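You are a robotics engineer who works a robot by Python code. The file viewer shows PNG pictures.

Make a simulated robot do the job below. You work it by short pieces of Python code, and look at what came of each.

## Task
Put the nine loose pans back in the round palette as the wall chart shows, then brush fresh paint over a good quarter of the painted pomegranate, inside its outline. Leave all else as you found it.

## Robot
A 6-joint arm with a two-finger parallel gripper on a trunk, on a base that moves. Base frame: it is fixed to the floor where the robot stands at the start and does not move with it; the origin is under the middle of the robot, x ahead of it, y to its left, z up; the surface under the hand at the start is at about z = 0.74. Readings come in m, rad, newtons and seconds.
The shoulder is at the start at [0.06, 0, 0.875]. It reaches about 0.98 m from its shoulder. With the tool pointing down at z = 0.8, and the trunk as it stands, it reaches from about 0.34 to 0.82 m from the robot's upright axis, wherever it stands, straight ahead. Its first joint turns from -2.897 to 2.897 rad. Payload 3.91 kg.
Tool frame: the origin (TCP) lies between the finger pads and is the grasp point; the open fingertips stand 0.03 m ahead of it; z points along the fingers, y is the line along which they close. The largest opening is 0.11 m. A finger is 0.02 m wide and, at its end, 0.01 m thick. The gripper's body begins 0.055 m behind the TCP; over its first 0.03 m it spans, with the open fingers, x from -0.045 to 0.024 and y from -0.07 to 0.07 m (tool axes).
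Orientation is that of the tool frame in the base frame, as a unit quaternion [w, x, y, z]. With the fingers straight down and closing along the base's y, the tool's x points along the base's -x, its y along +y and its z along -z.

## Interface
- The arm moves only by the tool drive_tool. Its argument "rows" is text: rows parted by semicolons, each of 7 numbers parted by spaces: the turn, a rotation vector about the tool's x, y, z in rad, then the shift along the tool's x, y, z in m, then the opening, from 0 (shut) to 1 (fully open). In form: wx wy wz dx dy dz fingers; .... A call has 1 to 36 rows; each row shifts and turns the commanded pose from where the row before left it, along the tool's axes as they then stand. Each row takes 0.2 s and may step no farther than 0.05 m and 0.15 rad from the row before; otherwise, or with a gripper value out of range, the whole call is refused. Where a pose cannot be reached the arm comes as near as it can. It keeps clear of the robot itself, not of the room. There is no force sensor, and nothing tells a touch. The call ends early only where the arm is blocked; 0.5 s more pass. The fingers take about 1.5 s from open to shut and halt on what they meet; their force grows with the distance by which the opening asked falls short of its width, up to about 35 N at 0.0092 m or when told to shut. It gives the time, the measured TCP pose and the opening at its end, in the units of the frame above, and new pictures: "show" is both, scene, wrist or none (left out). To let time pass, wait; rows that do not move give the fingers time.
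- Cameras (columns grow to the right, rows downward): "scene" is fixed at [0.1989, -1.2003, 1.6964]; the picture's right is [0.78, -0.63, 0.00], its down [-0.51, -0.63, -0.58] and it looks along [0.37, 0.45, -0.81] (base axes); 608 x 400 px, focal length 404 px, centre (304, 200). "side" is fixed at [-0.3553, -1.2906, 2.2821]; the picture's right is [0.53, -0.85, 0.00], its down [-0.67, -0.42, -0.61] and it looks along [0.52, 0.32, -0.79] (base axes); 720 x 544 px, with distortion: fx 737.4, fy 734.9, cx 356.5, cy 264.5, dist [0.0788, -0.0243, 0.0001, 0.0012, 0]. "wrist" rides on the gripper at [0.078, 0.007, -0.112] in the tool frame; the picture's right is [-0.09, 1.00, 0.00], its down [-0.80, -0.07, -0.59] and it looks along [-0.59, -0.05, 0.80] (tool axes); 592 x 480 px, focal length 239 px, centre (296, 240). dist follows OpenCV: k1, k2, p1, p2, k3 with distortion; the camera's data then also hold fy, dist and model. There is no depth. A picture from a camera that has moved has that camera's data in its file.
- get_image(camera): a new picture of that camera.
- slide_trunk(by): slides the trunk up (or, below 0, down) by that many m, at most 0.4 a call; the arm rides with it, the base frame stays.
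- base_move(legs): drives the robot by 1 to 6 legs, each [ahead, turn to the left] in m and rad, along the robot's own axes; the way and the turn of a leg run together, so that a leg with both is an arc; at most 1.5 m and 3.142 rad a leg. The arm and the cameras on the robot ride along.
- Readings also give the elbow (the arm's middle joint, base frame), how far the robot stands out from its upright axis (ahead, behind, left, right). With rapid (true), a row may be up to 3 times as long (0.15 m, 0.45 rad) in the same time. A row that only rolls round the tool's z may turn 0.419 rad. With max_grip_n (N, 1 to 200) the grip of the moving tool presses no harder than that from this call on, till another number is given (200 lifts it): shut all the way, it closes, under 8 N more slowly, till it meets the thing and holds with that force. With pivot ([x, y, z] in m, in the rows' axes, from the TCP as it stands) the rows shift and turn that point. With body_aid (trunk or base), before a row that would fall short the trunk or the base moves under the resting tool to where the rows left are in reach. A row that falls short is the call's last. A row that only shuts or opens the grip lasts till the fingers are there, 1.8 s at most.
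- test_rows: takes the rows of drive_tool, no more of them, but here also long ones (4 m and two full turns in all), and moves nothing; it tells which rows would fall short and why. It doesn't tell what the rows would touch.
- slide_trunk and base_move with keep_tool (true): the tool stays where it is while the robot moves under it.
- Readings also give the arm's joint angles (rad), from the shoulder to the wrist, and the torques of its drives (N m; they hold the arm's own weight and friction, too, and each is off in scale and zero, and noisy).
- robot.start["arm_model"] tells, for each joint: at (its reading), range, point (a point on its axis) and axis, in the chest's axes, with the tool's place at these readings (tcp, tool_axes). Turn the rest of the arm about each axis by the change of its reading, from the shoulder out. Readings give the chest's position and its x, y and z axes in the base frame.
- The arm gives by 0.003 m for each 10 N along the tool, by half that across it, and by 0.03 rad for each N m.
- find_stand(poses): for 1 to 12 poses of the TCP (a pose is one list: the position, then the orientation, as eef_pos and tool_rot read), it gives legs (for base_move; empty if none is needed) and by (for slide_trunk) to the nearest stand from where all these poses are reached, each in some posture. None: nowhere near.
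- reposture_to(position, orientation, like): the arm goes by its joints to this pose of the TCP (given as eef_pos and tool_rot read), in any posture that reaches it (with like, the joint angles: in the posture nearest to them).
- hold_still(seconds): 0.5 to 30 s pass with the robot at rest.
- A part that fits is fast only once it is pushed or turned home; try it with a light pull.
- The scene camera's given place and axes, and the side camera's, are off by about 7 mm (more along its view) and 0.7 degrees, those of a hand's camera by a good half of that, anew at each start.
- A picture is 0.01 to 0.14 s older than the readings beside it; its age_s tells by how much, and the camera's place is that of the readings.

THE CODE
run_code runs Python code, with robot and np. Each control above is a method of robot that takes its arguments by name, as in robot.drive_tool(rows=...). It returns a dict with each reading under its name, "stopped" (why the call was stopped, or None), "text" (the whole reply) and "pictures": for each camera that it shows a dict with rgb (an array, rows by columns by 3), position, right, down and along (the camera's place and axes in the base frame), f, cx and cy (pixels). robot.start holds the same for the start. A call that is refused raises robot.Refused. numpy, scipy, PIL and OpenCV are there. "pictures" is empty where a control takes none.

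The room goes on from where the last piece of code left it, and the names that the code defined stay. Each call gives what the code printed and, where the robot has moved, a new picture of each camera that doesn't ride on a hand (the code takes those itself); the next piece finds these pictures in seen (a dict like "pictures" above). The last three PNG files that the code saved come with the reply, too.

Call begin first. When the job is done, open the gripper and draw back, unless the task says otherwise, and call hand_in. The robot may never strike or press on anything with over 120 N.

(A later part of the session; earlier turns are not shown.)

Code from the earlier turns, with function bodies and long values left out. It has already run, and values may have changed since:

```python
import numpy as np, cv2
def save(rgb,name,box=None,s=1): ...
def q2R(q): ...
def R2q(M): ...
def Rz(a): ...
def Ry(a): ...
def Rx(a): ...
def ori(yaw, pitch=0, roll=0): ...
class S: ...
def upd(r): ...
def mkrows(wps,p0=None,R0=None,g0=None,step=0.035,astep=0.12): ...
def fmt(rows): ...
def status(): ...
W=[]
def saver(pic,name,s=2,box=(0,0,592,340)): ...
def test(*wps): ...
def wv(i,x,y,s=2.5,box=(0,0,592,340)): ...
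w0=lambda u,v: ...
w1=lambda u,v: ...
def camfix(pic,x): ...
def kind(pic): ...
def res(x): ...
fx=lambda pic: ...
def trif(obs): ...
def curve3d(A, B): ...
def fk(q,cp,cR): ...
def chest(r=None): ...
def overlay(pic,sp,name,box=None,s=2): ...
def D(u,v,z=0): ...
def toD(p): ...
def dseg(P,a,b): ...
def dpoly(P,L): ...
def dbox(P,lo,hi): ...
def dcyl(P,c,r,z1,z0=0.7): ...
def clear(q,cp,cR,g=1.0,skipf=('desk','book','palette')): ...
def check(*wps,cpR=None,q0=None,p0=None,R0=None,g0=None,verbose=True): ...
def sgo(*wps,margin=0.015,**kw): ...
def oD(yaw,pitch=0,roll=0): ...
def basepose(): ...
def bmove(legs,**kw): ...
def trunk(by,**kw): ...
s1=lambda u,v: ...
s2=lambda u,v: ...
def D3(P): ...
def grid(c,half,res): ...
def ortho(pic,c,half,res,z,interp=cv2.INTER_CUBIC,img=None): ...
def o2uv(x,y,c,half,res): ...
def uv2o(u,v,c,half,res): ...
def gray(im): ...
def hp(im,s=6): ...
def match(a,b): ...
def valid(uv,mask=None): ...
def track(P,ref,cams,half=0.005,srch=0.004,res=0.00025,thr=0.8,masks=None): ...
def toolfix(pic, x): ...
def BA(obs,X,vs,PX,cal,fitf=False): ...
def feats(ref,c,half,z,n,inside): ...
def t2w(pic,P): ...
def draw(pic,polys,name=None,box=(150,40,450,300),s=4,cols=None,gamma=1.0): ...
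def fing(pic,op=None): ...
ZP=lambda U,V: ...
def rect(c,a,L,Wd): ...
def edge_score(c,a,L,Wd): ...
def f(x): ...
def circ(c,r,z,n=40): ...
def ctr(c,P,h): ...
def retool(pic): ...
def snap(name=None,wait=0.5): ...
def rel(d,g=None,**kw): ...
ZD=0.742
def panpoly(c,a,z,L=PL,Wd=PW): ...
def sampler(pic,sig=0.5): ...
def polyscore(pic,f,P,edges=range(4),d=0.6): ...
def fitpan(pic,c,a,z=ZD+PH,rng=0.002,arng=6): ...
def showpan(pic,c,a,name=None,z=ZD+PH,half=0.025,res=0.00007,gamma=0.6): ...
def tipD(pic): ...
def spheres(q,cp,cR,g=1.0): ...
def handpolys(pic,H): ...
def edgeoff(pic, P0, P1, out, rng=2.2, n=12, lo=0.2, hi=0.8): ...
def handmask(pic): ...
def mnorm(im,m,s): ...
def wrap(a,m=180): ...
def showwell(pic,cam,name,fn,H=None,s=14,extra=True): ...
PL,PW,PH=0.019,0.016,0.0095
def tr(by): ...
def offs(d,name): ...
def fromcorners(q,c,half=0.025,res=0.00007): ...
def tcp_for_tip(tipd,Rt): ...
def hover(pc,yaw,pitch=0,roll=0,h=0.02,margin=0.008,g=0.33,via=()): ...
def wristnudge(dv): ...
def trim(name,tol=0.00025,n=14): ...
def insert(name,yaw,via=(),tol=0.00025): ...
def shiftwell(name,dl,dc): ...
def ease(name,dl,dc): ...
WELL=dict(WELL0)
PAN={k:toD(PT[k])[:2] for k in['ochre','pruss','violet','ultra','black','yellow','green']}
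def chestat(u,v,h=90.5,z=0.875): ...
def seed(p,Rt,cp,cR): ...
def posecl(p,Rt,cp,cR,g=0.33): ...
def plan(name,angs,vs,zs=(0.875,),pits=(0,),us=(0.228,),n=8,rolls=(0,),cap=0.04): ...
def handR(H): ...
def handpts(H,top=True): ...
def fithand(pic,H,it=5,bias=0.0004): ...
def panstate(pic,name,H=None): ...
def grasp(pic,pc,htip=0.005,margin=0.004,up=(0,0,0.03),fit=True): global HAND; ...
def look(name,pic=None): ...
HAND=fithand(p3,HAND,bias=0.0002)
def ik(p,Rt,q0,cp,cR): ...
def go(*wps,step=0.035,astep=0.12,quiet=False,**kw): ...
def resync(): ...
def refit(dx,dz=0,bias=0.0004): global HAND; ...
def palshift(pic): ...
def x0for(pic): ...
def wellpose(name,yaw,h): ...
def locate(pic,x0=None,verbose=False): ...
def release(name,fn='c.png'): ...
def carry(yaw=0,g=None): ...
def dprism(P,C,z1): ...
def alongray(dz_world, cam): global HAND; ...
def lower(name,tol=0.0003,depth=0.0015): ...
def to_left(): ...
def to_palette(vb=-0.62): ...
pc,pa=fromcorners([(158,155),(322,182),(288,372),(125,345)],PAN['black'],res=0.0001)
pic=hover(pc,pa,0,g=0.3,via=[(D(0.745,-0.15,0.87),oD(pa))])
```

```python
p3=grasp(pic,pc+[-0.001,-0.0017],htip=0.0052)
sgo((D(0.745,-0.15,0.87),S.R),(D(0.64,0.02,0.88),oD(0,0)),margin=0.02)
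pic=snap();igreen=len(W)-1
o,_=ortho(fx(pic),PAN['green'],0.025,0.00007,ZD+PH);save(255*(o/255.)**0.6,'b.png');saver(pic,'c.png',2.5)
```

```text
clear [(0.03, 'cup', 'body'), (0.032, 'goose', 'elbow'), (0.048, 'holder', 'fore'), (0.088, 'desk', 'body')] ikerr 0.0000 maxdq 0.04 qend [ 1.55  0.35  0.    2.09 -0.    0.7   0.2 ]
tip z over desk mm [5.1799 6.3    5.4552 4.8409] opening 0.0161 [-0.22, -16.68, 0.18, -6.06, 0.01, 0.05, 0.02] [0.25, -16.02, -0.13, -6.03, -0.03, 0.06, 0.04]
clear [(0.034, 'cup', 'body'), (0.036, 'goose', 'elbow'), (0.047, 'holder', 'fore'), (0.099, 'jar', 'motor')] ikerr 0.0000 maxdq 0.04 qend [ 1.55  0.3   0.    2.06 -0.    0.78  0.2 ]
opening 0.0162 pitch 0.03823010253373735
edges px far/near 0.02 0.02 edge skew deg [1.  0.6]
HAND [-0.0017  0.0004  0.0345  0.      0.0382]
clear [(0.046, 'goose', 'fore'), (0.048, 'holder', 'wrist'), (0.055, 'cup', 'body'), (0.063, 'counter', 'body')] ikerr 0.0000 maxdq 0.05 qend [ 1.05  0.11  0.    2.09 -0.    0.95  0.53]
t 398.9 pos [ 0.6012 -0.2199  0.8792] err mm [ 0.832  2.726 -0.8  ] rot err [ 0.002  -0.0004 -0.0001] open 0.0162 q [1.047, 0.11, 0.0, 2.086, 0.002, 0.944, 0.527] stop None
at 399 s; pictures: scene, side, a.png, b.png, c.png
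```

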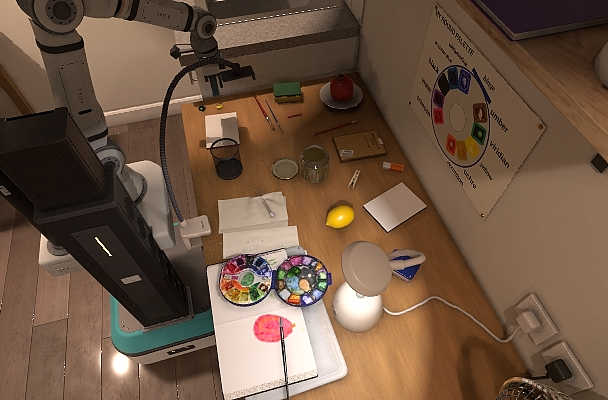

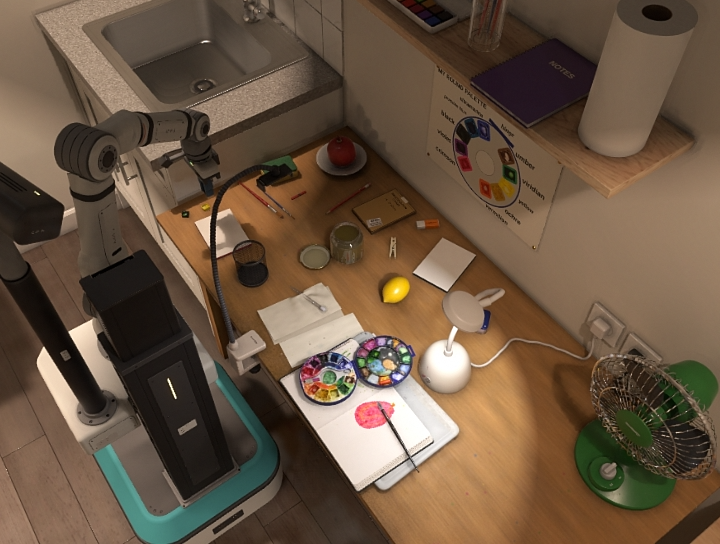

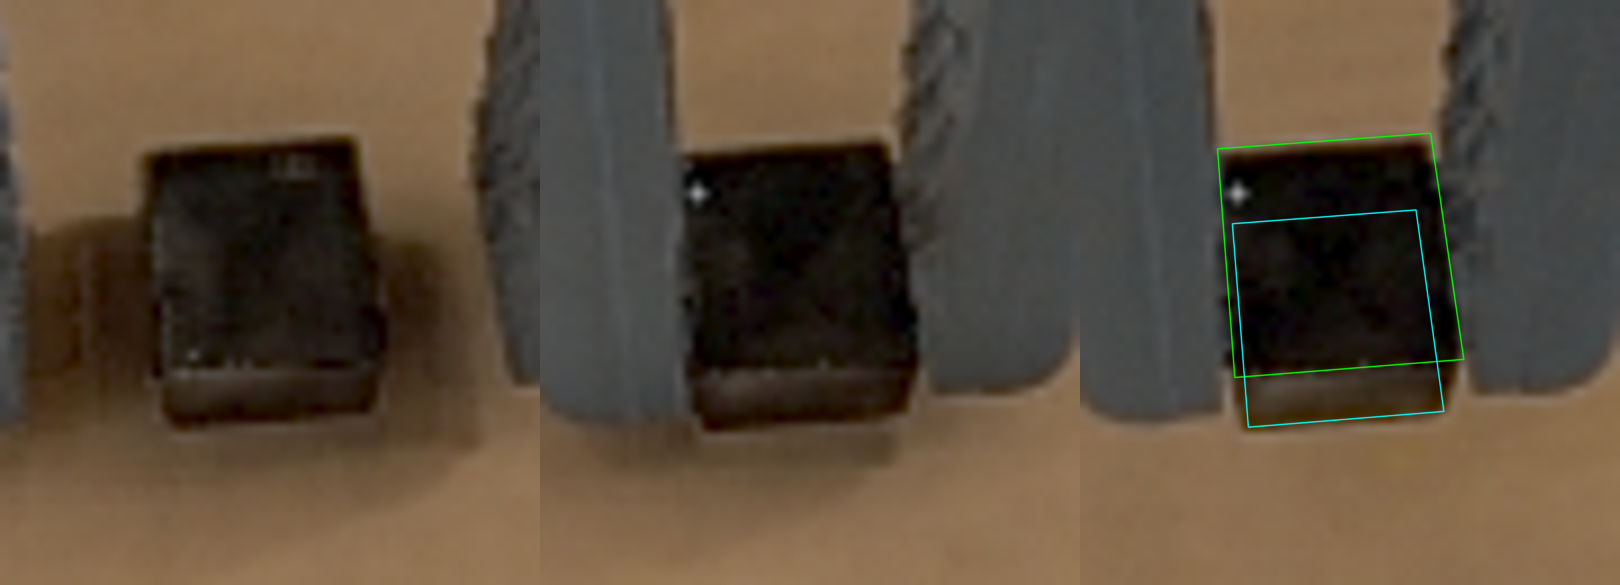

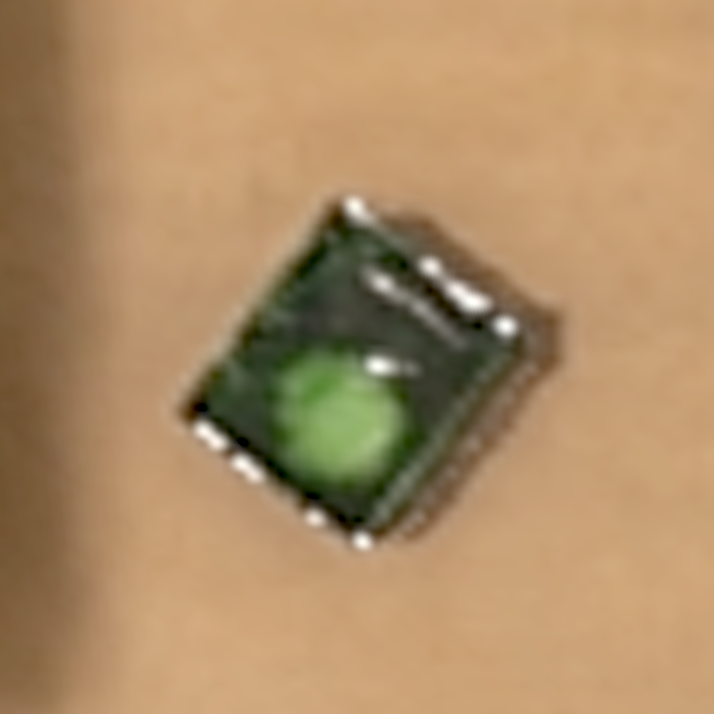

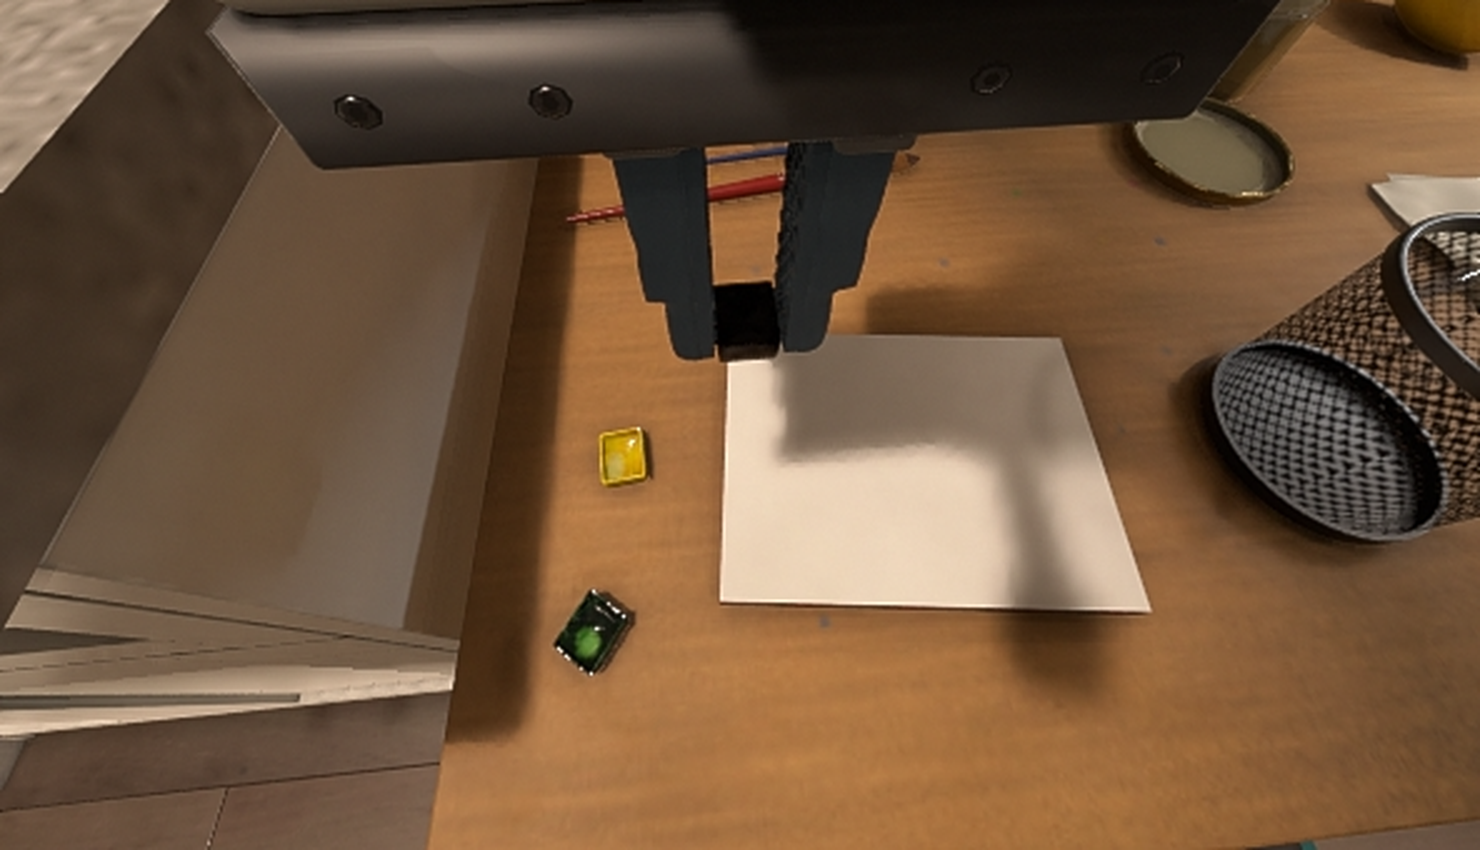

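```python
def lower(name,tol=0.0003,depth=0.0014,tries=((0,0),(-.5,0),(.5,0),(0,.4),(0,-.4),(-1,0))):
    base=WELL[name];ok=False;S.dz=0;first=True
    hd=toD(-S.R[:,0])[:2];hd/=np.linalg.norm(hd);lf=np.array([-hd[1],hd[0]])
    try:
      for dl,dc in tries:
        WELL[name]=(base[0]+(hd*dl+lf*dc)/1000,base[1])
        pic,d,hz,ya,cam=trim(name,tol,8);t0=np.array(S.last['joint torques']);ims=[showwell(pic,cam,name,None,s=9)];S.dz=0
        if np.abs(offs(d,name)).max()>0.0012: print('not centred');break
        by=-min(hz+depth,S.tipz-0.0012);tr(by);S.dz+=by;pic=snap();d,hz,ya,cam=panstate(pic,name);dt=np.array(S.last['joint torques'])-t0;print('   dtorque',dt[[1,3]])
        if hz<-0.0006 and dt[1]+dt[3]<1.0:
            by=-(S.tipz-0.0017)
            if by<-0.0005: tr(by);S.dz+=by;pic=snap();d,hz,ya,cam=panstate(pic,name);dt=np.array(S.last['joint torques'])-t0;print('   dtorque',dt[[1,3]])
            ims.append(showwell(pic,cam,name,None,s=9))
            if S.tipz<0.0025 and dt[1]+dt[3]<1.3 and hz<-0.0015: ok=True;break
        print('   resting on the edge at',hz);ims.append(showwell(pic,cam,name,None,s=9))
        if first and abs(hz)<0.002: alongray(hz,cam);first=False
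        tr(-S.dz);S.dz=0
    finally: WELL[name]=base
    save(np.hstack(ims),'b.png');print('in' if ok else 'NOT IN');return ok
to_palette(-0.66)
S.hp=snap();refit(0,0)
ok=insert('black',WELL['black'][1],tol=0.0003)
if ok: release('black')
```

```text
clear [(0.076, 'counter', 'body'), (0.124, 'holder', 'finger'), (0.134, 'goose', 'finger'), (0.141, 'desk', 'shoulder')] ikerr 0.0000 maxdq 0.07 qend [ 1.58  0.03  0.    1.05 -0.    1.71  0.  ]
base [ 0.2919 -0.6513 89.4959] [0.0241, -0.712, 1.172] stop None tcpD [ 0.7219 -0.5968  1.2892]
clear [(0.129, 'palette', 'body'), (0.136, 'lamphead', 'body'), (0.138, 'book', 'shoulder'), (0.141, 'desk', 'shoulder')] ikerr 0.0000 maxdq 0.10 qend [ 1.37  0.07  0.    2.19 -0.    0.88  0.19]
edges px far/near 0.08 0.08 edge skew deg [1.1 0.7]
[-0.0017  0.0004  0.0345  0.      0.0382]
clear [(0.087, 'palette', 'body'), (0.11, 'book', 'body'), (0.129, 'clamp', 'body'), (0.131, 'desk', 'body')] ikerr 0.0000 maxdq 0.08 qend [ 1.44  0.05  0.    2.36  0.    0.73 -1.1 ]
black long -3.56 cross 0.15 | bottom 9.84 | tip 15.33 | yaw 0.01 tilt -0.0 -0.1
black long 0.55 cross 0.29 | bottom 2.68 | tip 8.16 | yaw -0.00 tilt -0.0 -0.1
black long 0.58 cross 0.25 | bottom 2.77 | tip 8.26 | yaw 0.00 tilt -0.0 -0.1
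black long 0.58 cross -0.78 | bottom 2.63 | tip 8.13 | yaw 0.00 tilt 0.0 -0.1
black long 0.51 cross 0.24 | bottom 2.48 | tip 7.97 | yaw 0.00 tilt 0.0 -0.1
black long 0.47 cross 0.17 | bottom 2.35 | tip 7.77 | yaw 0.01 tilt -0.1 -0.5
black long -0.56 cross 0.14 | bottom 2.12 | tip 7.54 | yaw 0.01 tilt -0.1 -0.6
black long 0.44 cross 0.12 | bottom 3.01 | tip 8.42 | yaw 0.01 tilt -0.1 -0.6
black long 0.47 cross -0.91 | bottom 1.85 | tip 7.26 | yaw 0.00 tilt -0.1 -0.6
black long -0.62 cross 0.06 | bottom 2.69 | tip 8.10 | yaw 0.01 tilt -0.1 -0.5
black long -0.62 cross -0.00 | bottom -1.53 | tip 3.88 | yaw 0.00 tilt -0.1 -0.6
   dtorque [-0.59 -0.14]
black long -0.66 cross 0.03 | bottom -3.74 | tip 1.67 | yaw 0.00 tilt -0.1 -0.6
   dtorque [-0.44  0.21]
in
palette shift [ 6.1221  0.8827 -0.7219] -3.20232897121772
at 431 s; pictures: scene, side, a.png, b.png, c.png
```

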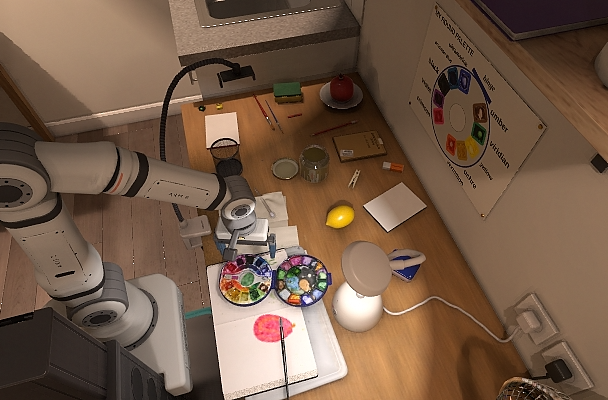

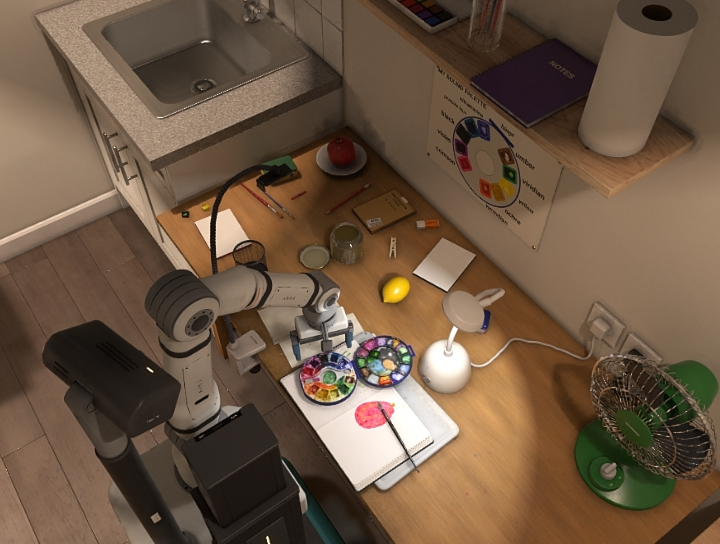

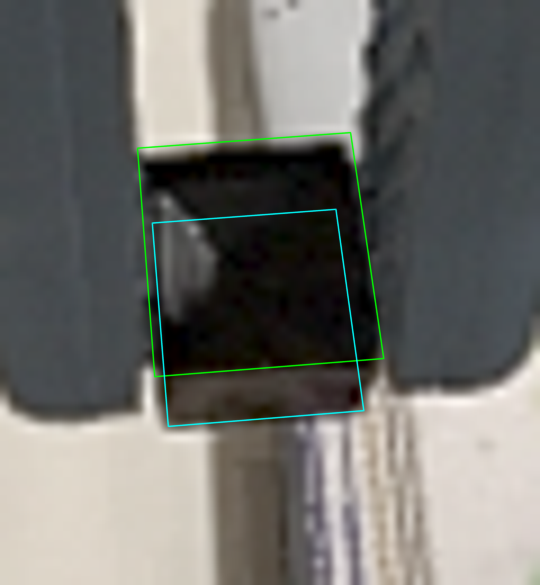

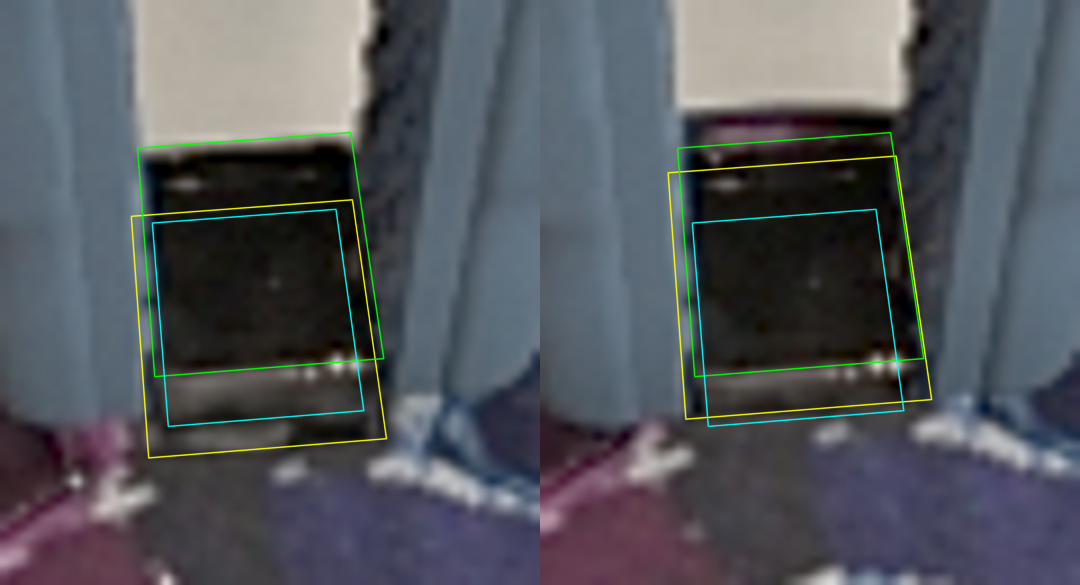

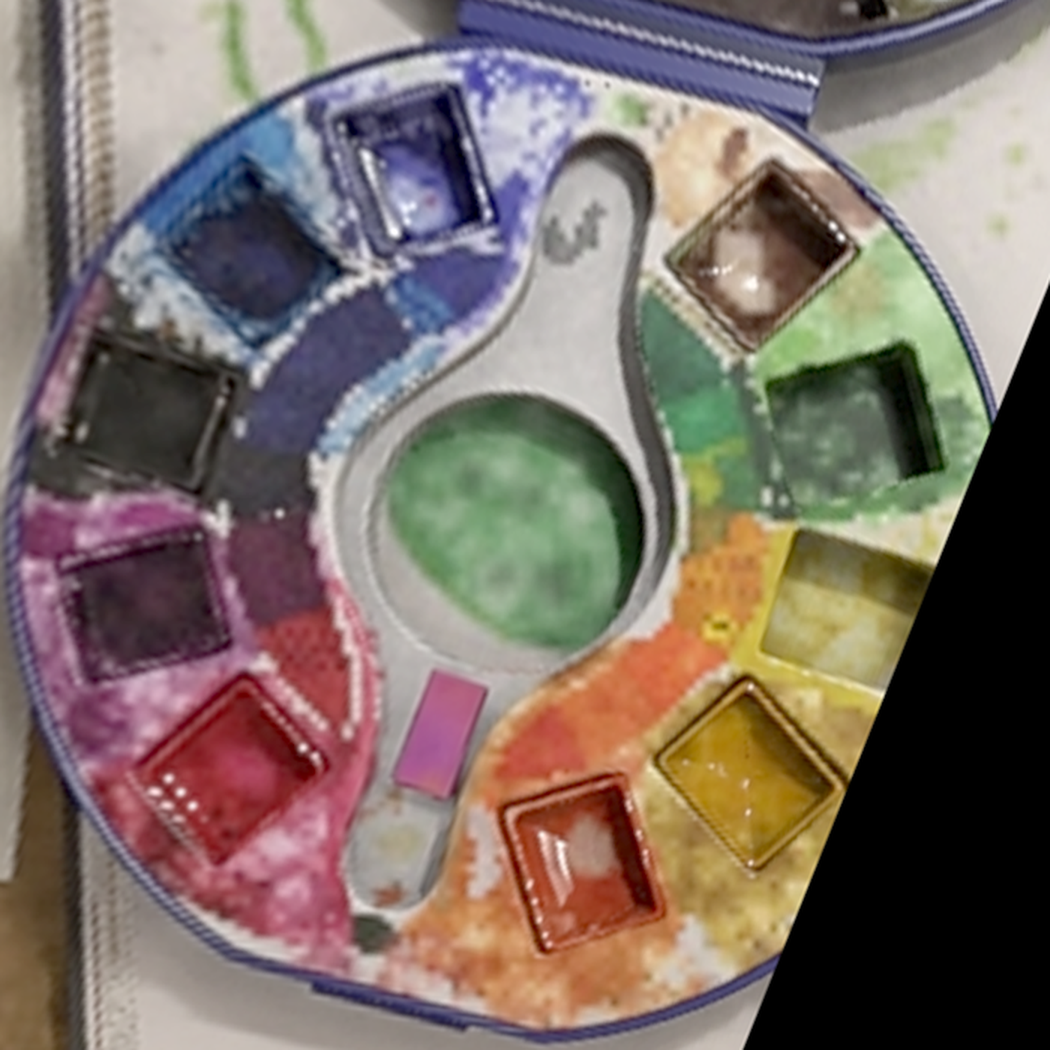

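```python
to_left()
pc,pa=fromcorners([(145,160),(315,145),(335,345),(168,365)],PAN['yellow'],res=0.0001)
S.cross=True
pic=hover(pc,pa+90,0,g=0.3,via=[(D(0.66,0.0,0.92),oD(50)),(D(0.645,0.03,0.86),oD(pa+90))],margin=0.02)
save(showpan(pic,pc,pa),'a.png');saver(pic,'b.png',2.5)
```

```text
clear [(0.125, 'palette', 'body'), (0.127, 'clamp', 'finger'), (0.137, 'book', 'shoulder'), (0.137, 'lamphead', 'body')] ikerr 0.0000 maxdq 0.08 qend [ 1.59 -0.08  0.    1.18  0.01  1.7  -0.02]
clear [(0.137, 'book', 'shoulder'), (0.14, 'desk', 'shoulder'), (0.145, 'clamp', 'shoulder'), (0.161, 'palette', 'shoulder')] ikerr 0.0000 maxdq 0.04 qend [ 1.56  0.02  0.    1.06 -0.    1.71  0.  ]
base [ 0.2951 -0.256  89.9066] [0.1775, -0.3499, 1.179] stop None tcpD [ 0.7248 -0.1942  1.291 ]
clear [(0.115, 'holder', 'finger'), (0.126, 'goose', 'finger'), (0.138, 'desk', 'shoulder'), (0.142, 'clamp', 'shoulder')] ikerr 0.0000 maxdq 0.07 qend [ 1.25  0.06  0.    1.8  -0.05  1.15  0.34]
size 0.02036381594888344 0.01694063162931064 centre [0.6409 0.0689] angle 5.99494663593012
clear [(0.03, 'counter', 'motor'), (0.104, 'desk', 'body'), (0.137, 'goose', 'fore'), (0.137, 'holder', 'body')] ikerr 0.0000 maxdq 0.07 qend [ 0.92  0.31  0.    2.09 -0.    0.73 -1.02]
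t 447.5 pos [ 0.6214 -0.1833  0.791 ] err mm [ 1.6775 -4.5545  0.    ] rot err [-0.0012  0.0016 -0.002 ] open 0.039 q [0.922, 0.316, 0.0, 2.093, -0.002, 0.735, -1.026] stop None
tip [0.6447 0.0657 0.7611] minus pan mm [ 3.7692 -3.2397]
at 448 s; pictures: scene, side, a.png, b.png
```

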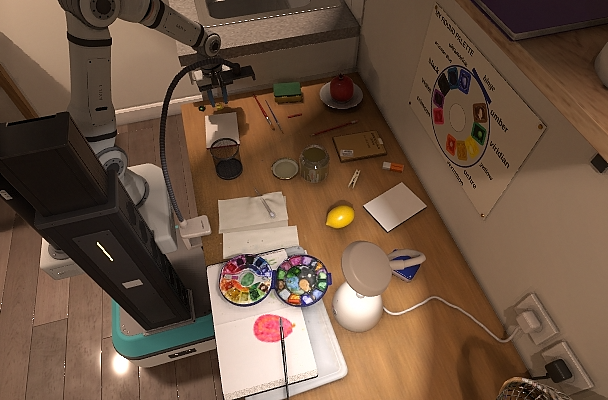

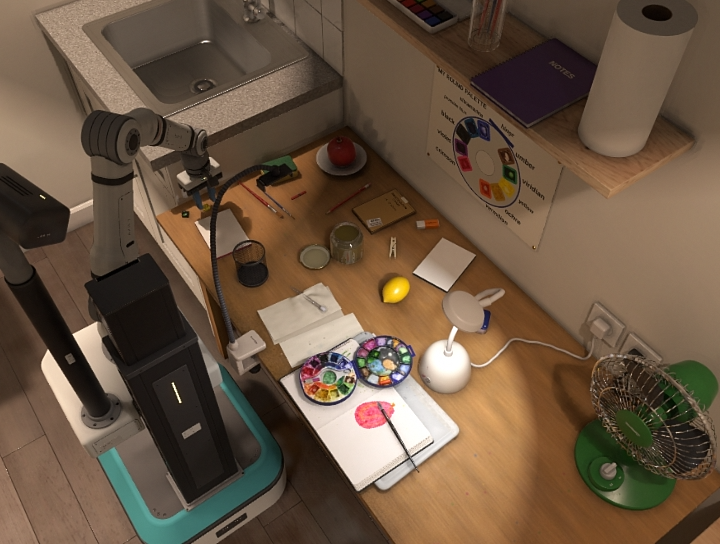

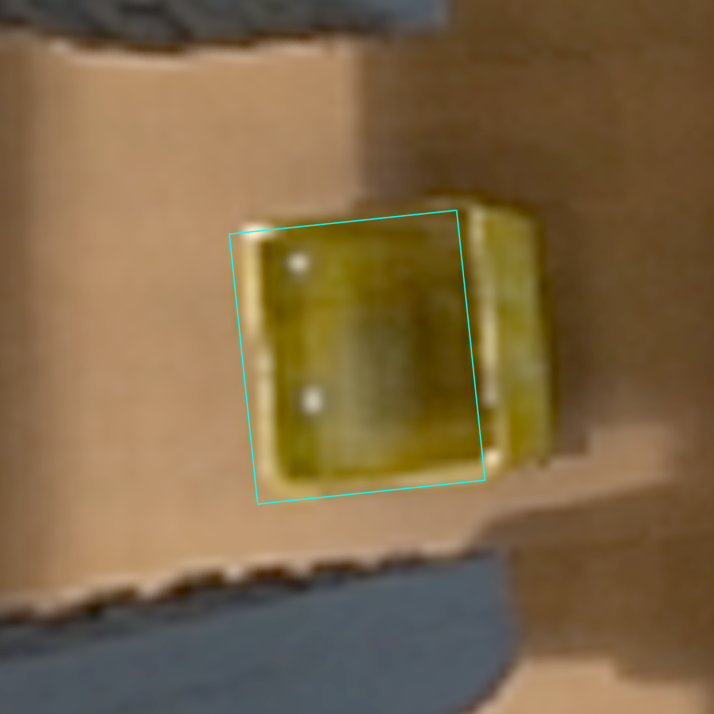

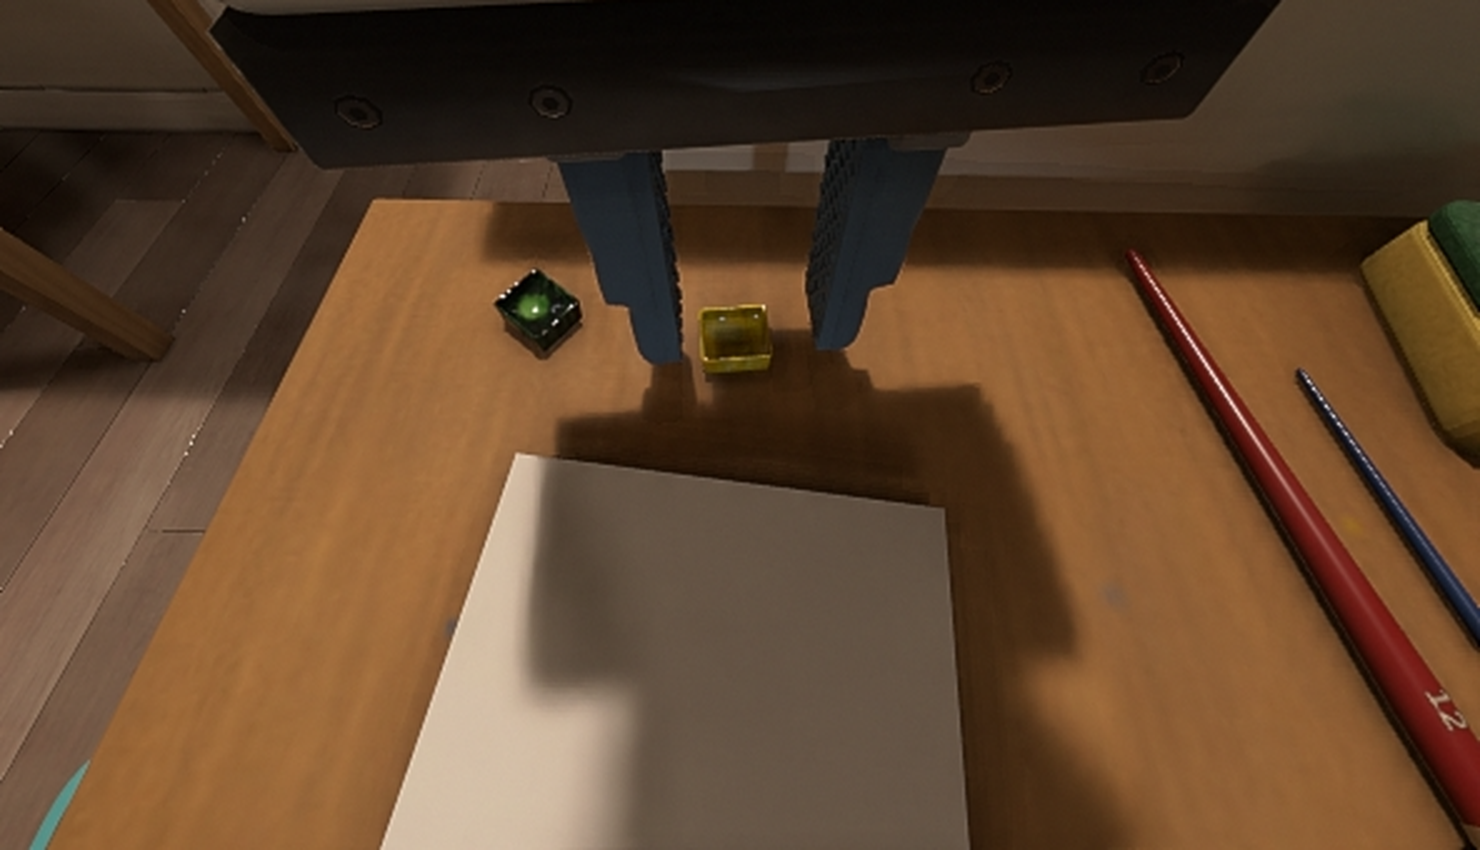

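```python
p3=grasp(pic,pc+[0.0005,-0.0011],htip=0.0052)
```

```text
clear [(0.028, 'counter', 'motor'), (0.089, 'desk', 'body'), (0.142, 'clamp', 'shoulder'), (0.144, 'cup', 'cam')] ikerr 0.0001 maxdq 0.04 qend [ 0.91  0.34  0.    2.11 -0.    0.69 -1.02]
tip z over desk mm [4.676  5.7989 5.1674 5.7731] opening 0.0185 [0.08, -15.89, 0.1, -5.98, -0.04, -0.03, 0.08] [-0.45, -16.14, 0.31, -6.05, 0.01, -0.09, 0.05]
clear [(0.028, 'counter', 'motor'), (0.104, 'desk', 'motor'), (0.142, 'clamp', 'shoulder'), (0.15, 'cup', 'cam')] ikerr 0.0000 maxdq 0.04 qend [ 0.91  0.29  0.    2.08  0.    0.77 -1.02]
opening 0.0185 pitch -0.1682842034228254
edges px far/near -0.39 -0.39 edge skew deg [-0.4  0.2]
HAND [-0.0015  0.0004  0.0345  0.     -0.1683]
at 453 s; pictures: scene, side, a.png
```

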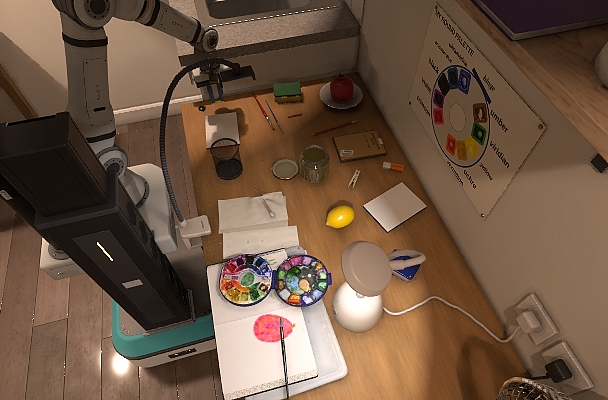

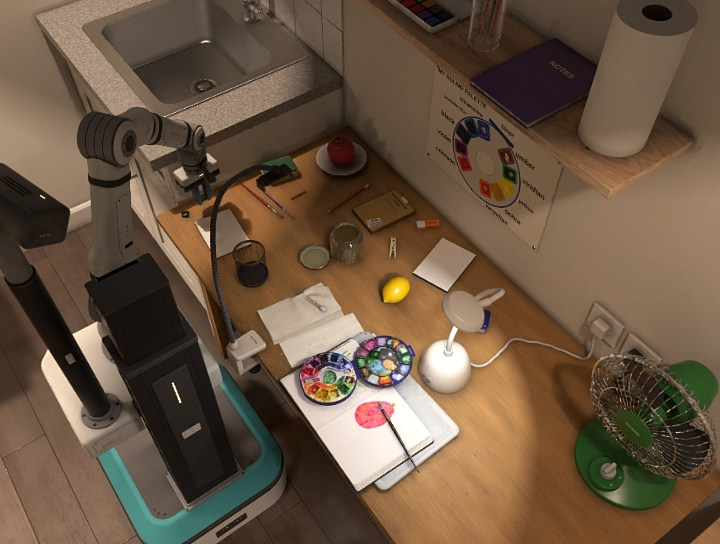

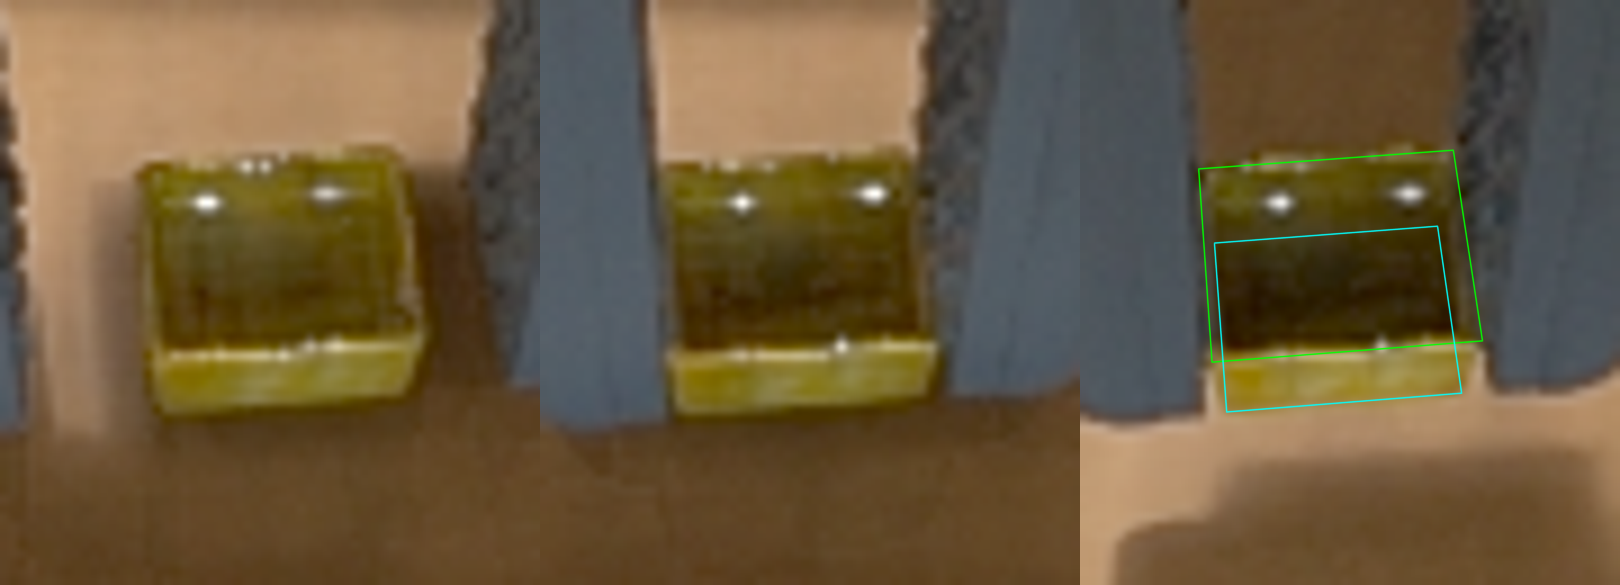

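```python
sgo((D(0.645,0.03,0.86),S.R),(D(0.67,-0.01,0.93),oD(45)),quiet=True)
to_palette(-0.84)
S.hp=snap();refit(0,0)
ok=insert('yellow',WELL['yellow'][1]+90,tol=0.0003)
if ok: release('yellow')
```

```text
clear [(0.038, 'counter', 'motor'), (0.132, 'desk', 'body'), (0.142, 'clamp', 'shoulder'), (0.15, 'goose', 'upper')] ikerr 0.0000 maxdq 0.06 qend [ 1.11  0.09  0.    1.96 -0.    1.09 -0.32]
clear [(0.117, 'holder', 'finger'), (0.126, 'goose', 'finger'), (0.13, 'counter', 'body'), (0.138, 'desk', 'shoulder')] ikerr 0.0000 maxdq 0.07 qend [ 1.57  0.02  0.    1.06 -0.    1.71  0.  ]
base [ 0.2948 -0.8497 89.4342] [-0.0478, -0.8972, 1.176] stop None tcpD [ 0.7198 -0.7967  1.2901]
clear [(0.124, 'lamphead', 'finger'), (0.129, 'palette', 'body'), (0.135, 'book', 'shoulder'), (0.138, 'desk', 'shoulder')] ikerr 0.0000 maxdq 0.07 qend [ 0.92  0.25  0.    1.97 -0.    0.93  0.64]
edges px far/near -0.33 -0.34 edge skew deg [0.8 2.1]
[-0.0021  0.0004  0.0345  0.     -0.1683]
clear [(0.093, 'palette', 'motor'), (0.11, 'book', 'motor'), (0.131, 'desk', 'motor'), (0.133, 'lamphead', 'wrist')] ikerr 0.0000 maxdq 0.06 qend [1.09 0.05 0.   2.37 0.   0.73 0.82]
yellow long 0.20 cross -1.24 | bottom 11.95 | tip 17.47 | yaw 0.14 tilt 0.1 -0.1
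yellow long 0.14 cross 0.12 | bottom 2.61 | tip 8.12 | yaw 0.13 tilt 0.1 -0.1
yellow long 0.09 cross 0.16 | bottom -1.93 | tip 3.59 | yaw 0.13 tilt 0.1 -0.1
   dtorque [ 0.48 -0.02]
yellow long 0.14 cross 0.12 | bottom -3.10 | tip 2.41 | yaw 0.12 tilt 0.1 -0.1
   dtorque [0.34 0.1 ]
in
palette shift [5.9039 0.3666 0.6192] -3.0640966292238265
at 479 s; pictures: scene, side, a.png, b.png, c.png
```

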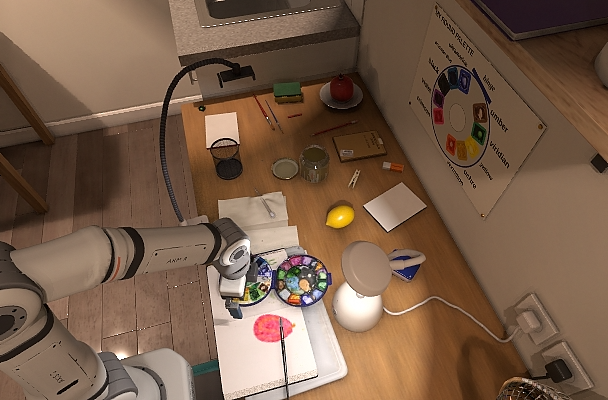

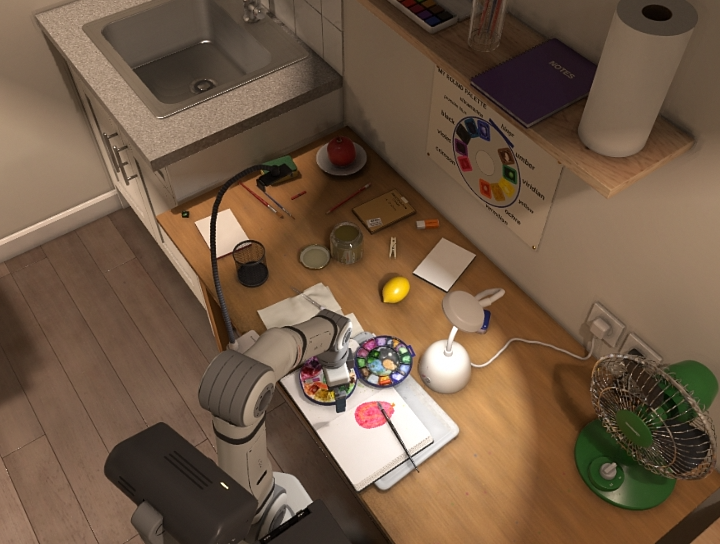

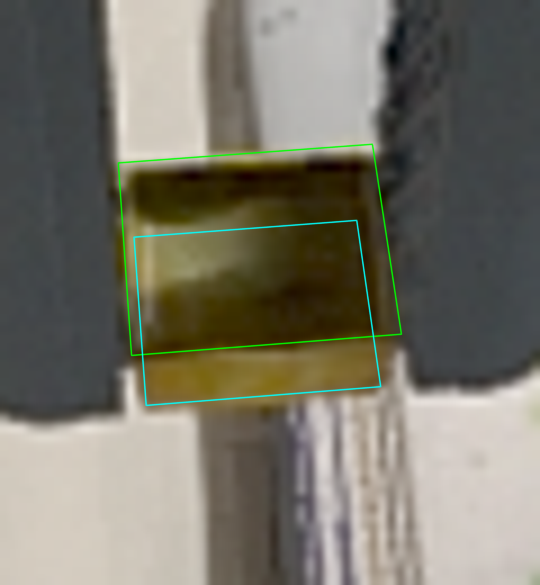

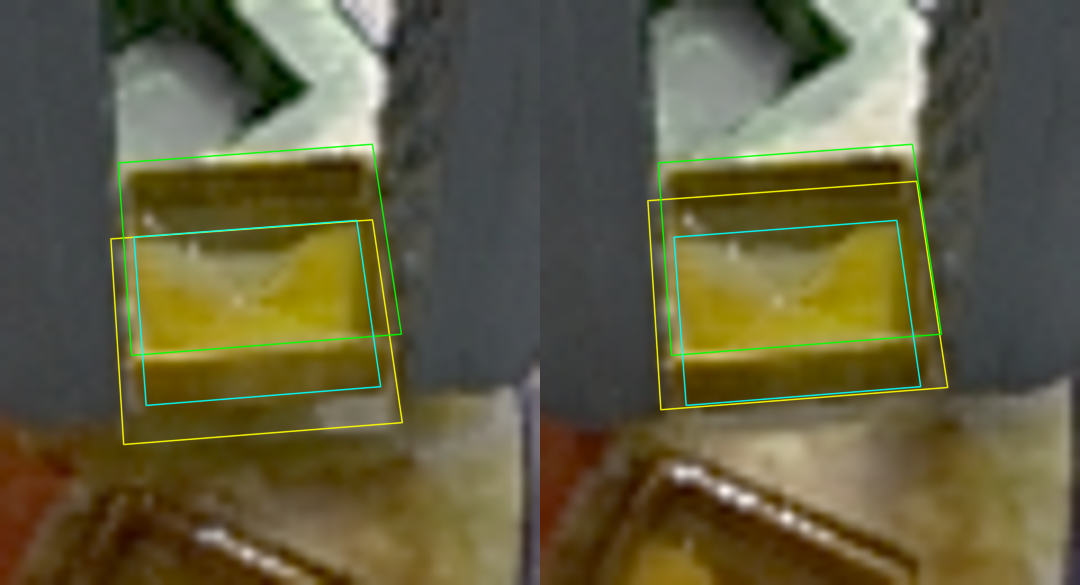

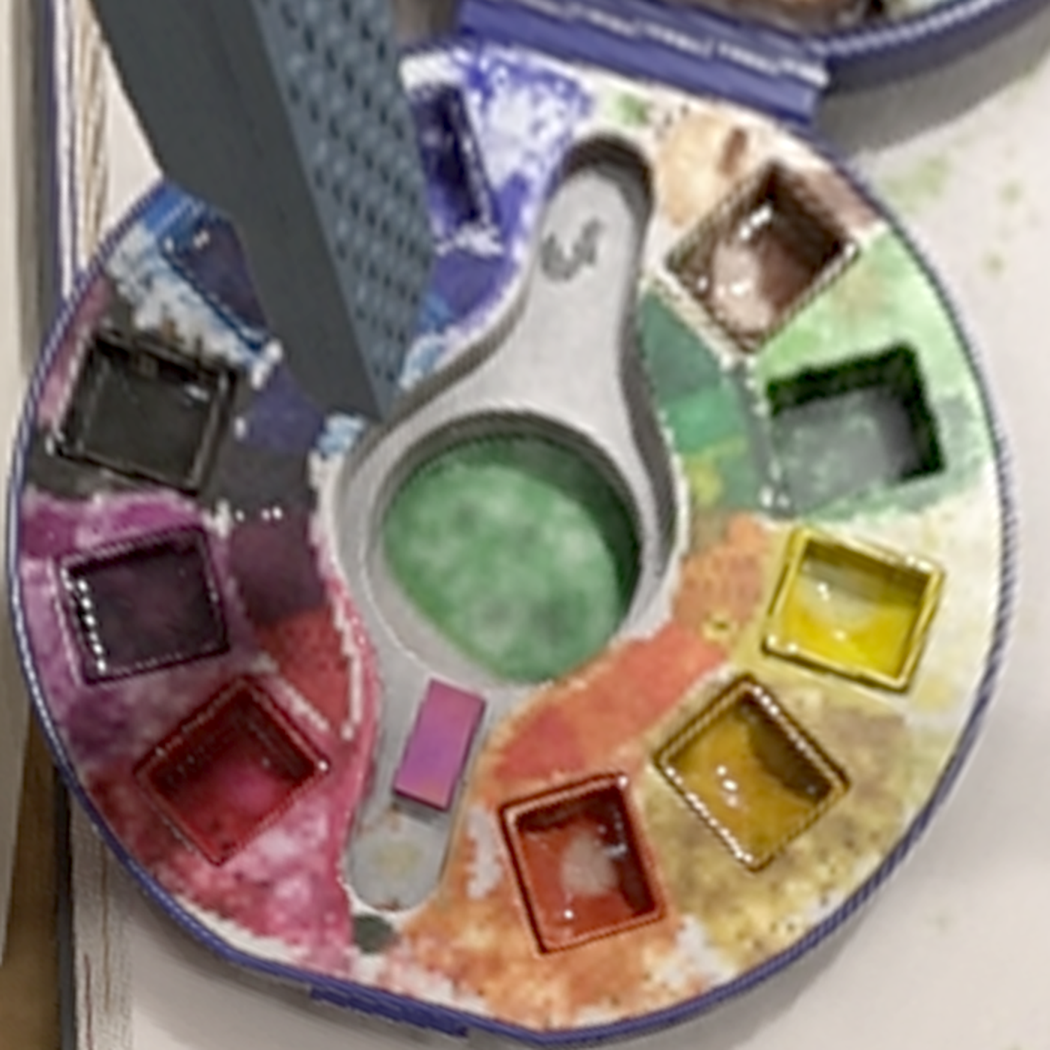

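```python
sgo((S.p+[0,0,0.04],S.R,0.33),(D(0.66,-0.58,0.98),oD(0,8)),quiet=True)
u,v,h=basepose();bmove([(0,91-h)])
to_left()
pc,pa=fromcorners([(345,190),(530,332),(365,550),(182,415)],PAN['green'])
for yaw,pt in[(pa+90,0),(pa+90,6),(pa+90,10),(pa+180,10),(pa+180,15)]:
    Rt=oD(yaw,pt);print(yaw,pt,end=' ');check((D(0.64,0.0,0.90),oD(50,5)),(tcp_for_tip((pc[0],pc[1]-0.01,ZD+0.05),Rt),Rt),(tcp_for_tip((*pc,ZD+0.02),Rt),Rt),(tcp_for_tip((*pc,ZD+0.006),Rt),Rt))
```

```text
clear [(0.127, 'palette', 'motor'), (0.131, 'lamphead', 'wrist'), (0.136, 'book', 'shoulder'), (0.139, 'desk', 'shoulder')] ikerr 0.0000 maxdq 0.06 qend [ 1.   -0.    0.    1.92 -0.08  1.1   0.59]
base [ 0.2936 -0.8513 90.529 ] [-0.048, -0.8987, 1.191] stop None tcpD [ 0.6552 -0.5752  0.9836]
clear [(0.137, 'book', 'shoulder'), (0.137, 'lamphead', 'body'), (0.14, 'desk', 'shoulder'), (0.195, 'lampbase', 'finger')] ikerr 0.0000 maxdq 0.09 qend [ 1.04  0.07  0.    1.   -0.18  1.77  0.48]
clear [(0.127, 'lamphead', 'finger'), (0.137, 'book', 'shoulder'), (0.14, 'desk', 'shoulder'), (0.167, 'lampneck', 'finger')] ikerr 0.0000 maxdq 0.06 qend [ 1.58  0.03  0.    1.05 -0.    1.72  0.  ]
base [ 0.2866 -0.2551 91.3707] [0.1626, -0.3461, 1.206] stop None tcpD [ 0.71   -0.1912  1.2892]
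clear [(0.115, 'holder', 'finger'), (0.122, 'goose', 'finger'), (0.148, 'desk', 'shoulder'), (0.15, 'clamp', 'shoulder')] ikerr 0.0000 maxdq 0.07 qend [ 1.28  0.09  0.    1.77 -0.05  1.15  0.33]
size 0.019292367013925477 0.016121024316091078 centre [0.5822 0.078 ] angle -36.74294685722268
53.25705314277732 0 clear [(0.011, 'counter', 'body'), (0.09, 'desk', 'motor'), (0.137, 'holder', 'body'), (0.138, 'goose', 'fore')] ikerr 0.0000 maxdq 0.07 qend [ 0.85  0.28  0.    2.2   0.    0.66 -0.19]
53.25705314277732 6 clear [(0.02, 'counter', 'body'), (0.088, 'desk', 'body'), (0.137, 'holder', 'body'), (0.138, 'goose', 'fore')] ikerr 0.0000 maxdq 0.07 qend [ 0.86  0.23  0.    2.27  0.04  0.53 -0.23]
53.25705314277732 10 clear [(0.027, 'counter', 'body'), (0.086, 'desk', 'body'), (0.137, 'holder', 'body'), (0.138, 'goose', 'fore')] ikerr 0.0000 maxdq 0.07 qend [ 0.87  0.21  0.    2.32  0.08  0.44 -0.28]
143.25705314277732 10 clear [(0.01, 'counter', 'body'), (0.086, 'desk', 'body'), (0.137, 'holder', 'body'), (0.138, 'goose', 'fore')] ikerr 0.0000 maxdq 0.08 qend [ 0.95  0.31  0.    2.17  0.25  0.73 -2.05]
143.25705314277732 15 clear [(0.015, 'counter', 'body'), (0.083, 'desk', 'body'), (0.132, 'cup', 'cam'), (0.137, 'holder', 'body')] ikerr 0.0000 maxdq 0.09 qend [ 1.    0.33  0.    2.16  0.36  0.78 -2.17]
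at 495 s; pictures: scene, side
```

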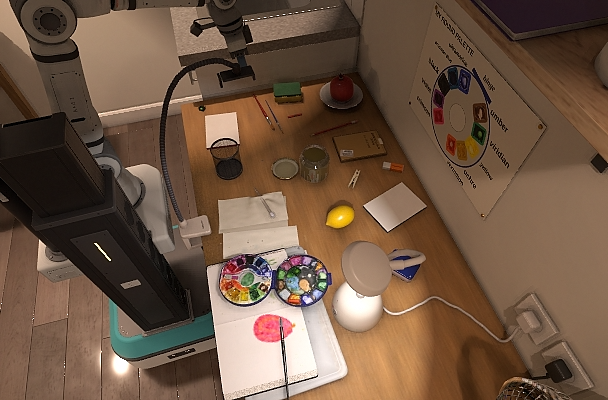

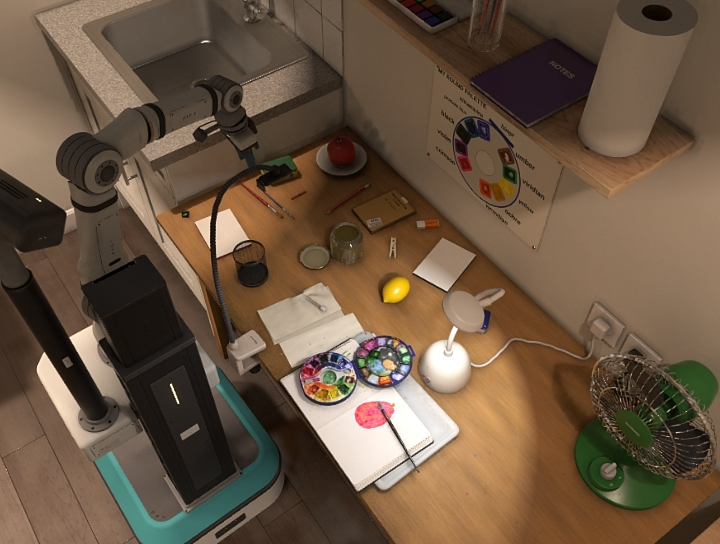

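```python
S.cross=True;Rt=oD(pa+90,7)
pic=hover(pc,pa+90,7,g=0.3,via=[(D(0.64,0.0,0.90),oD(50,5),0.3),(tcp_for_tip((pc[0],pc[1]-0.015,ZD+0.05),Rt),Rt)],margin=0.015)
save(showpan(pic,pc,pa),'a.png');saver(pic,'b.png',2.5)
```

```text
clear [(0.022, 'counter', 'body'), (0.101, 'desk', 'body'), (0.137, 'holder', 'body'), (0.138, 'goose', 'fore')] ikerr 0.0000 maxdq 0.07 qend [ 0.87  0.2   0.    2.27  0.05  0.55 -0.24]
t 498.2 pos [ 0.5649 -0.1492  0.7905] err mm [-0.0785  0.6323 -0.162 ] rot err [-0.0004 -0.0005 -0.0036] open 0.0329 q [0.864, 0.199, 0.0, 2.271, 0.045, 0.55, -0.234] stop None
tip [0.5816 0.0775 0.7617] minus pan mm [-0.5935 -0.4118]
at 499 s; pictures: scene, side, a.png, b.png
```

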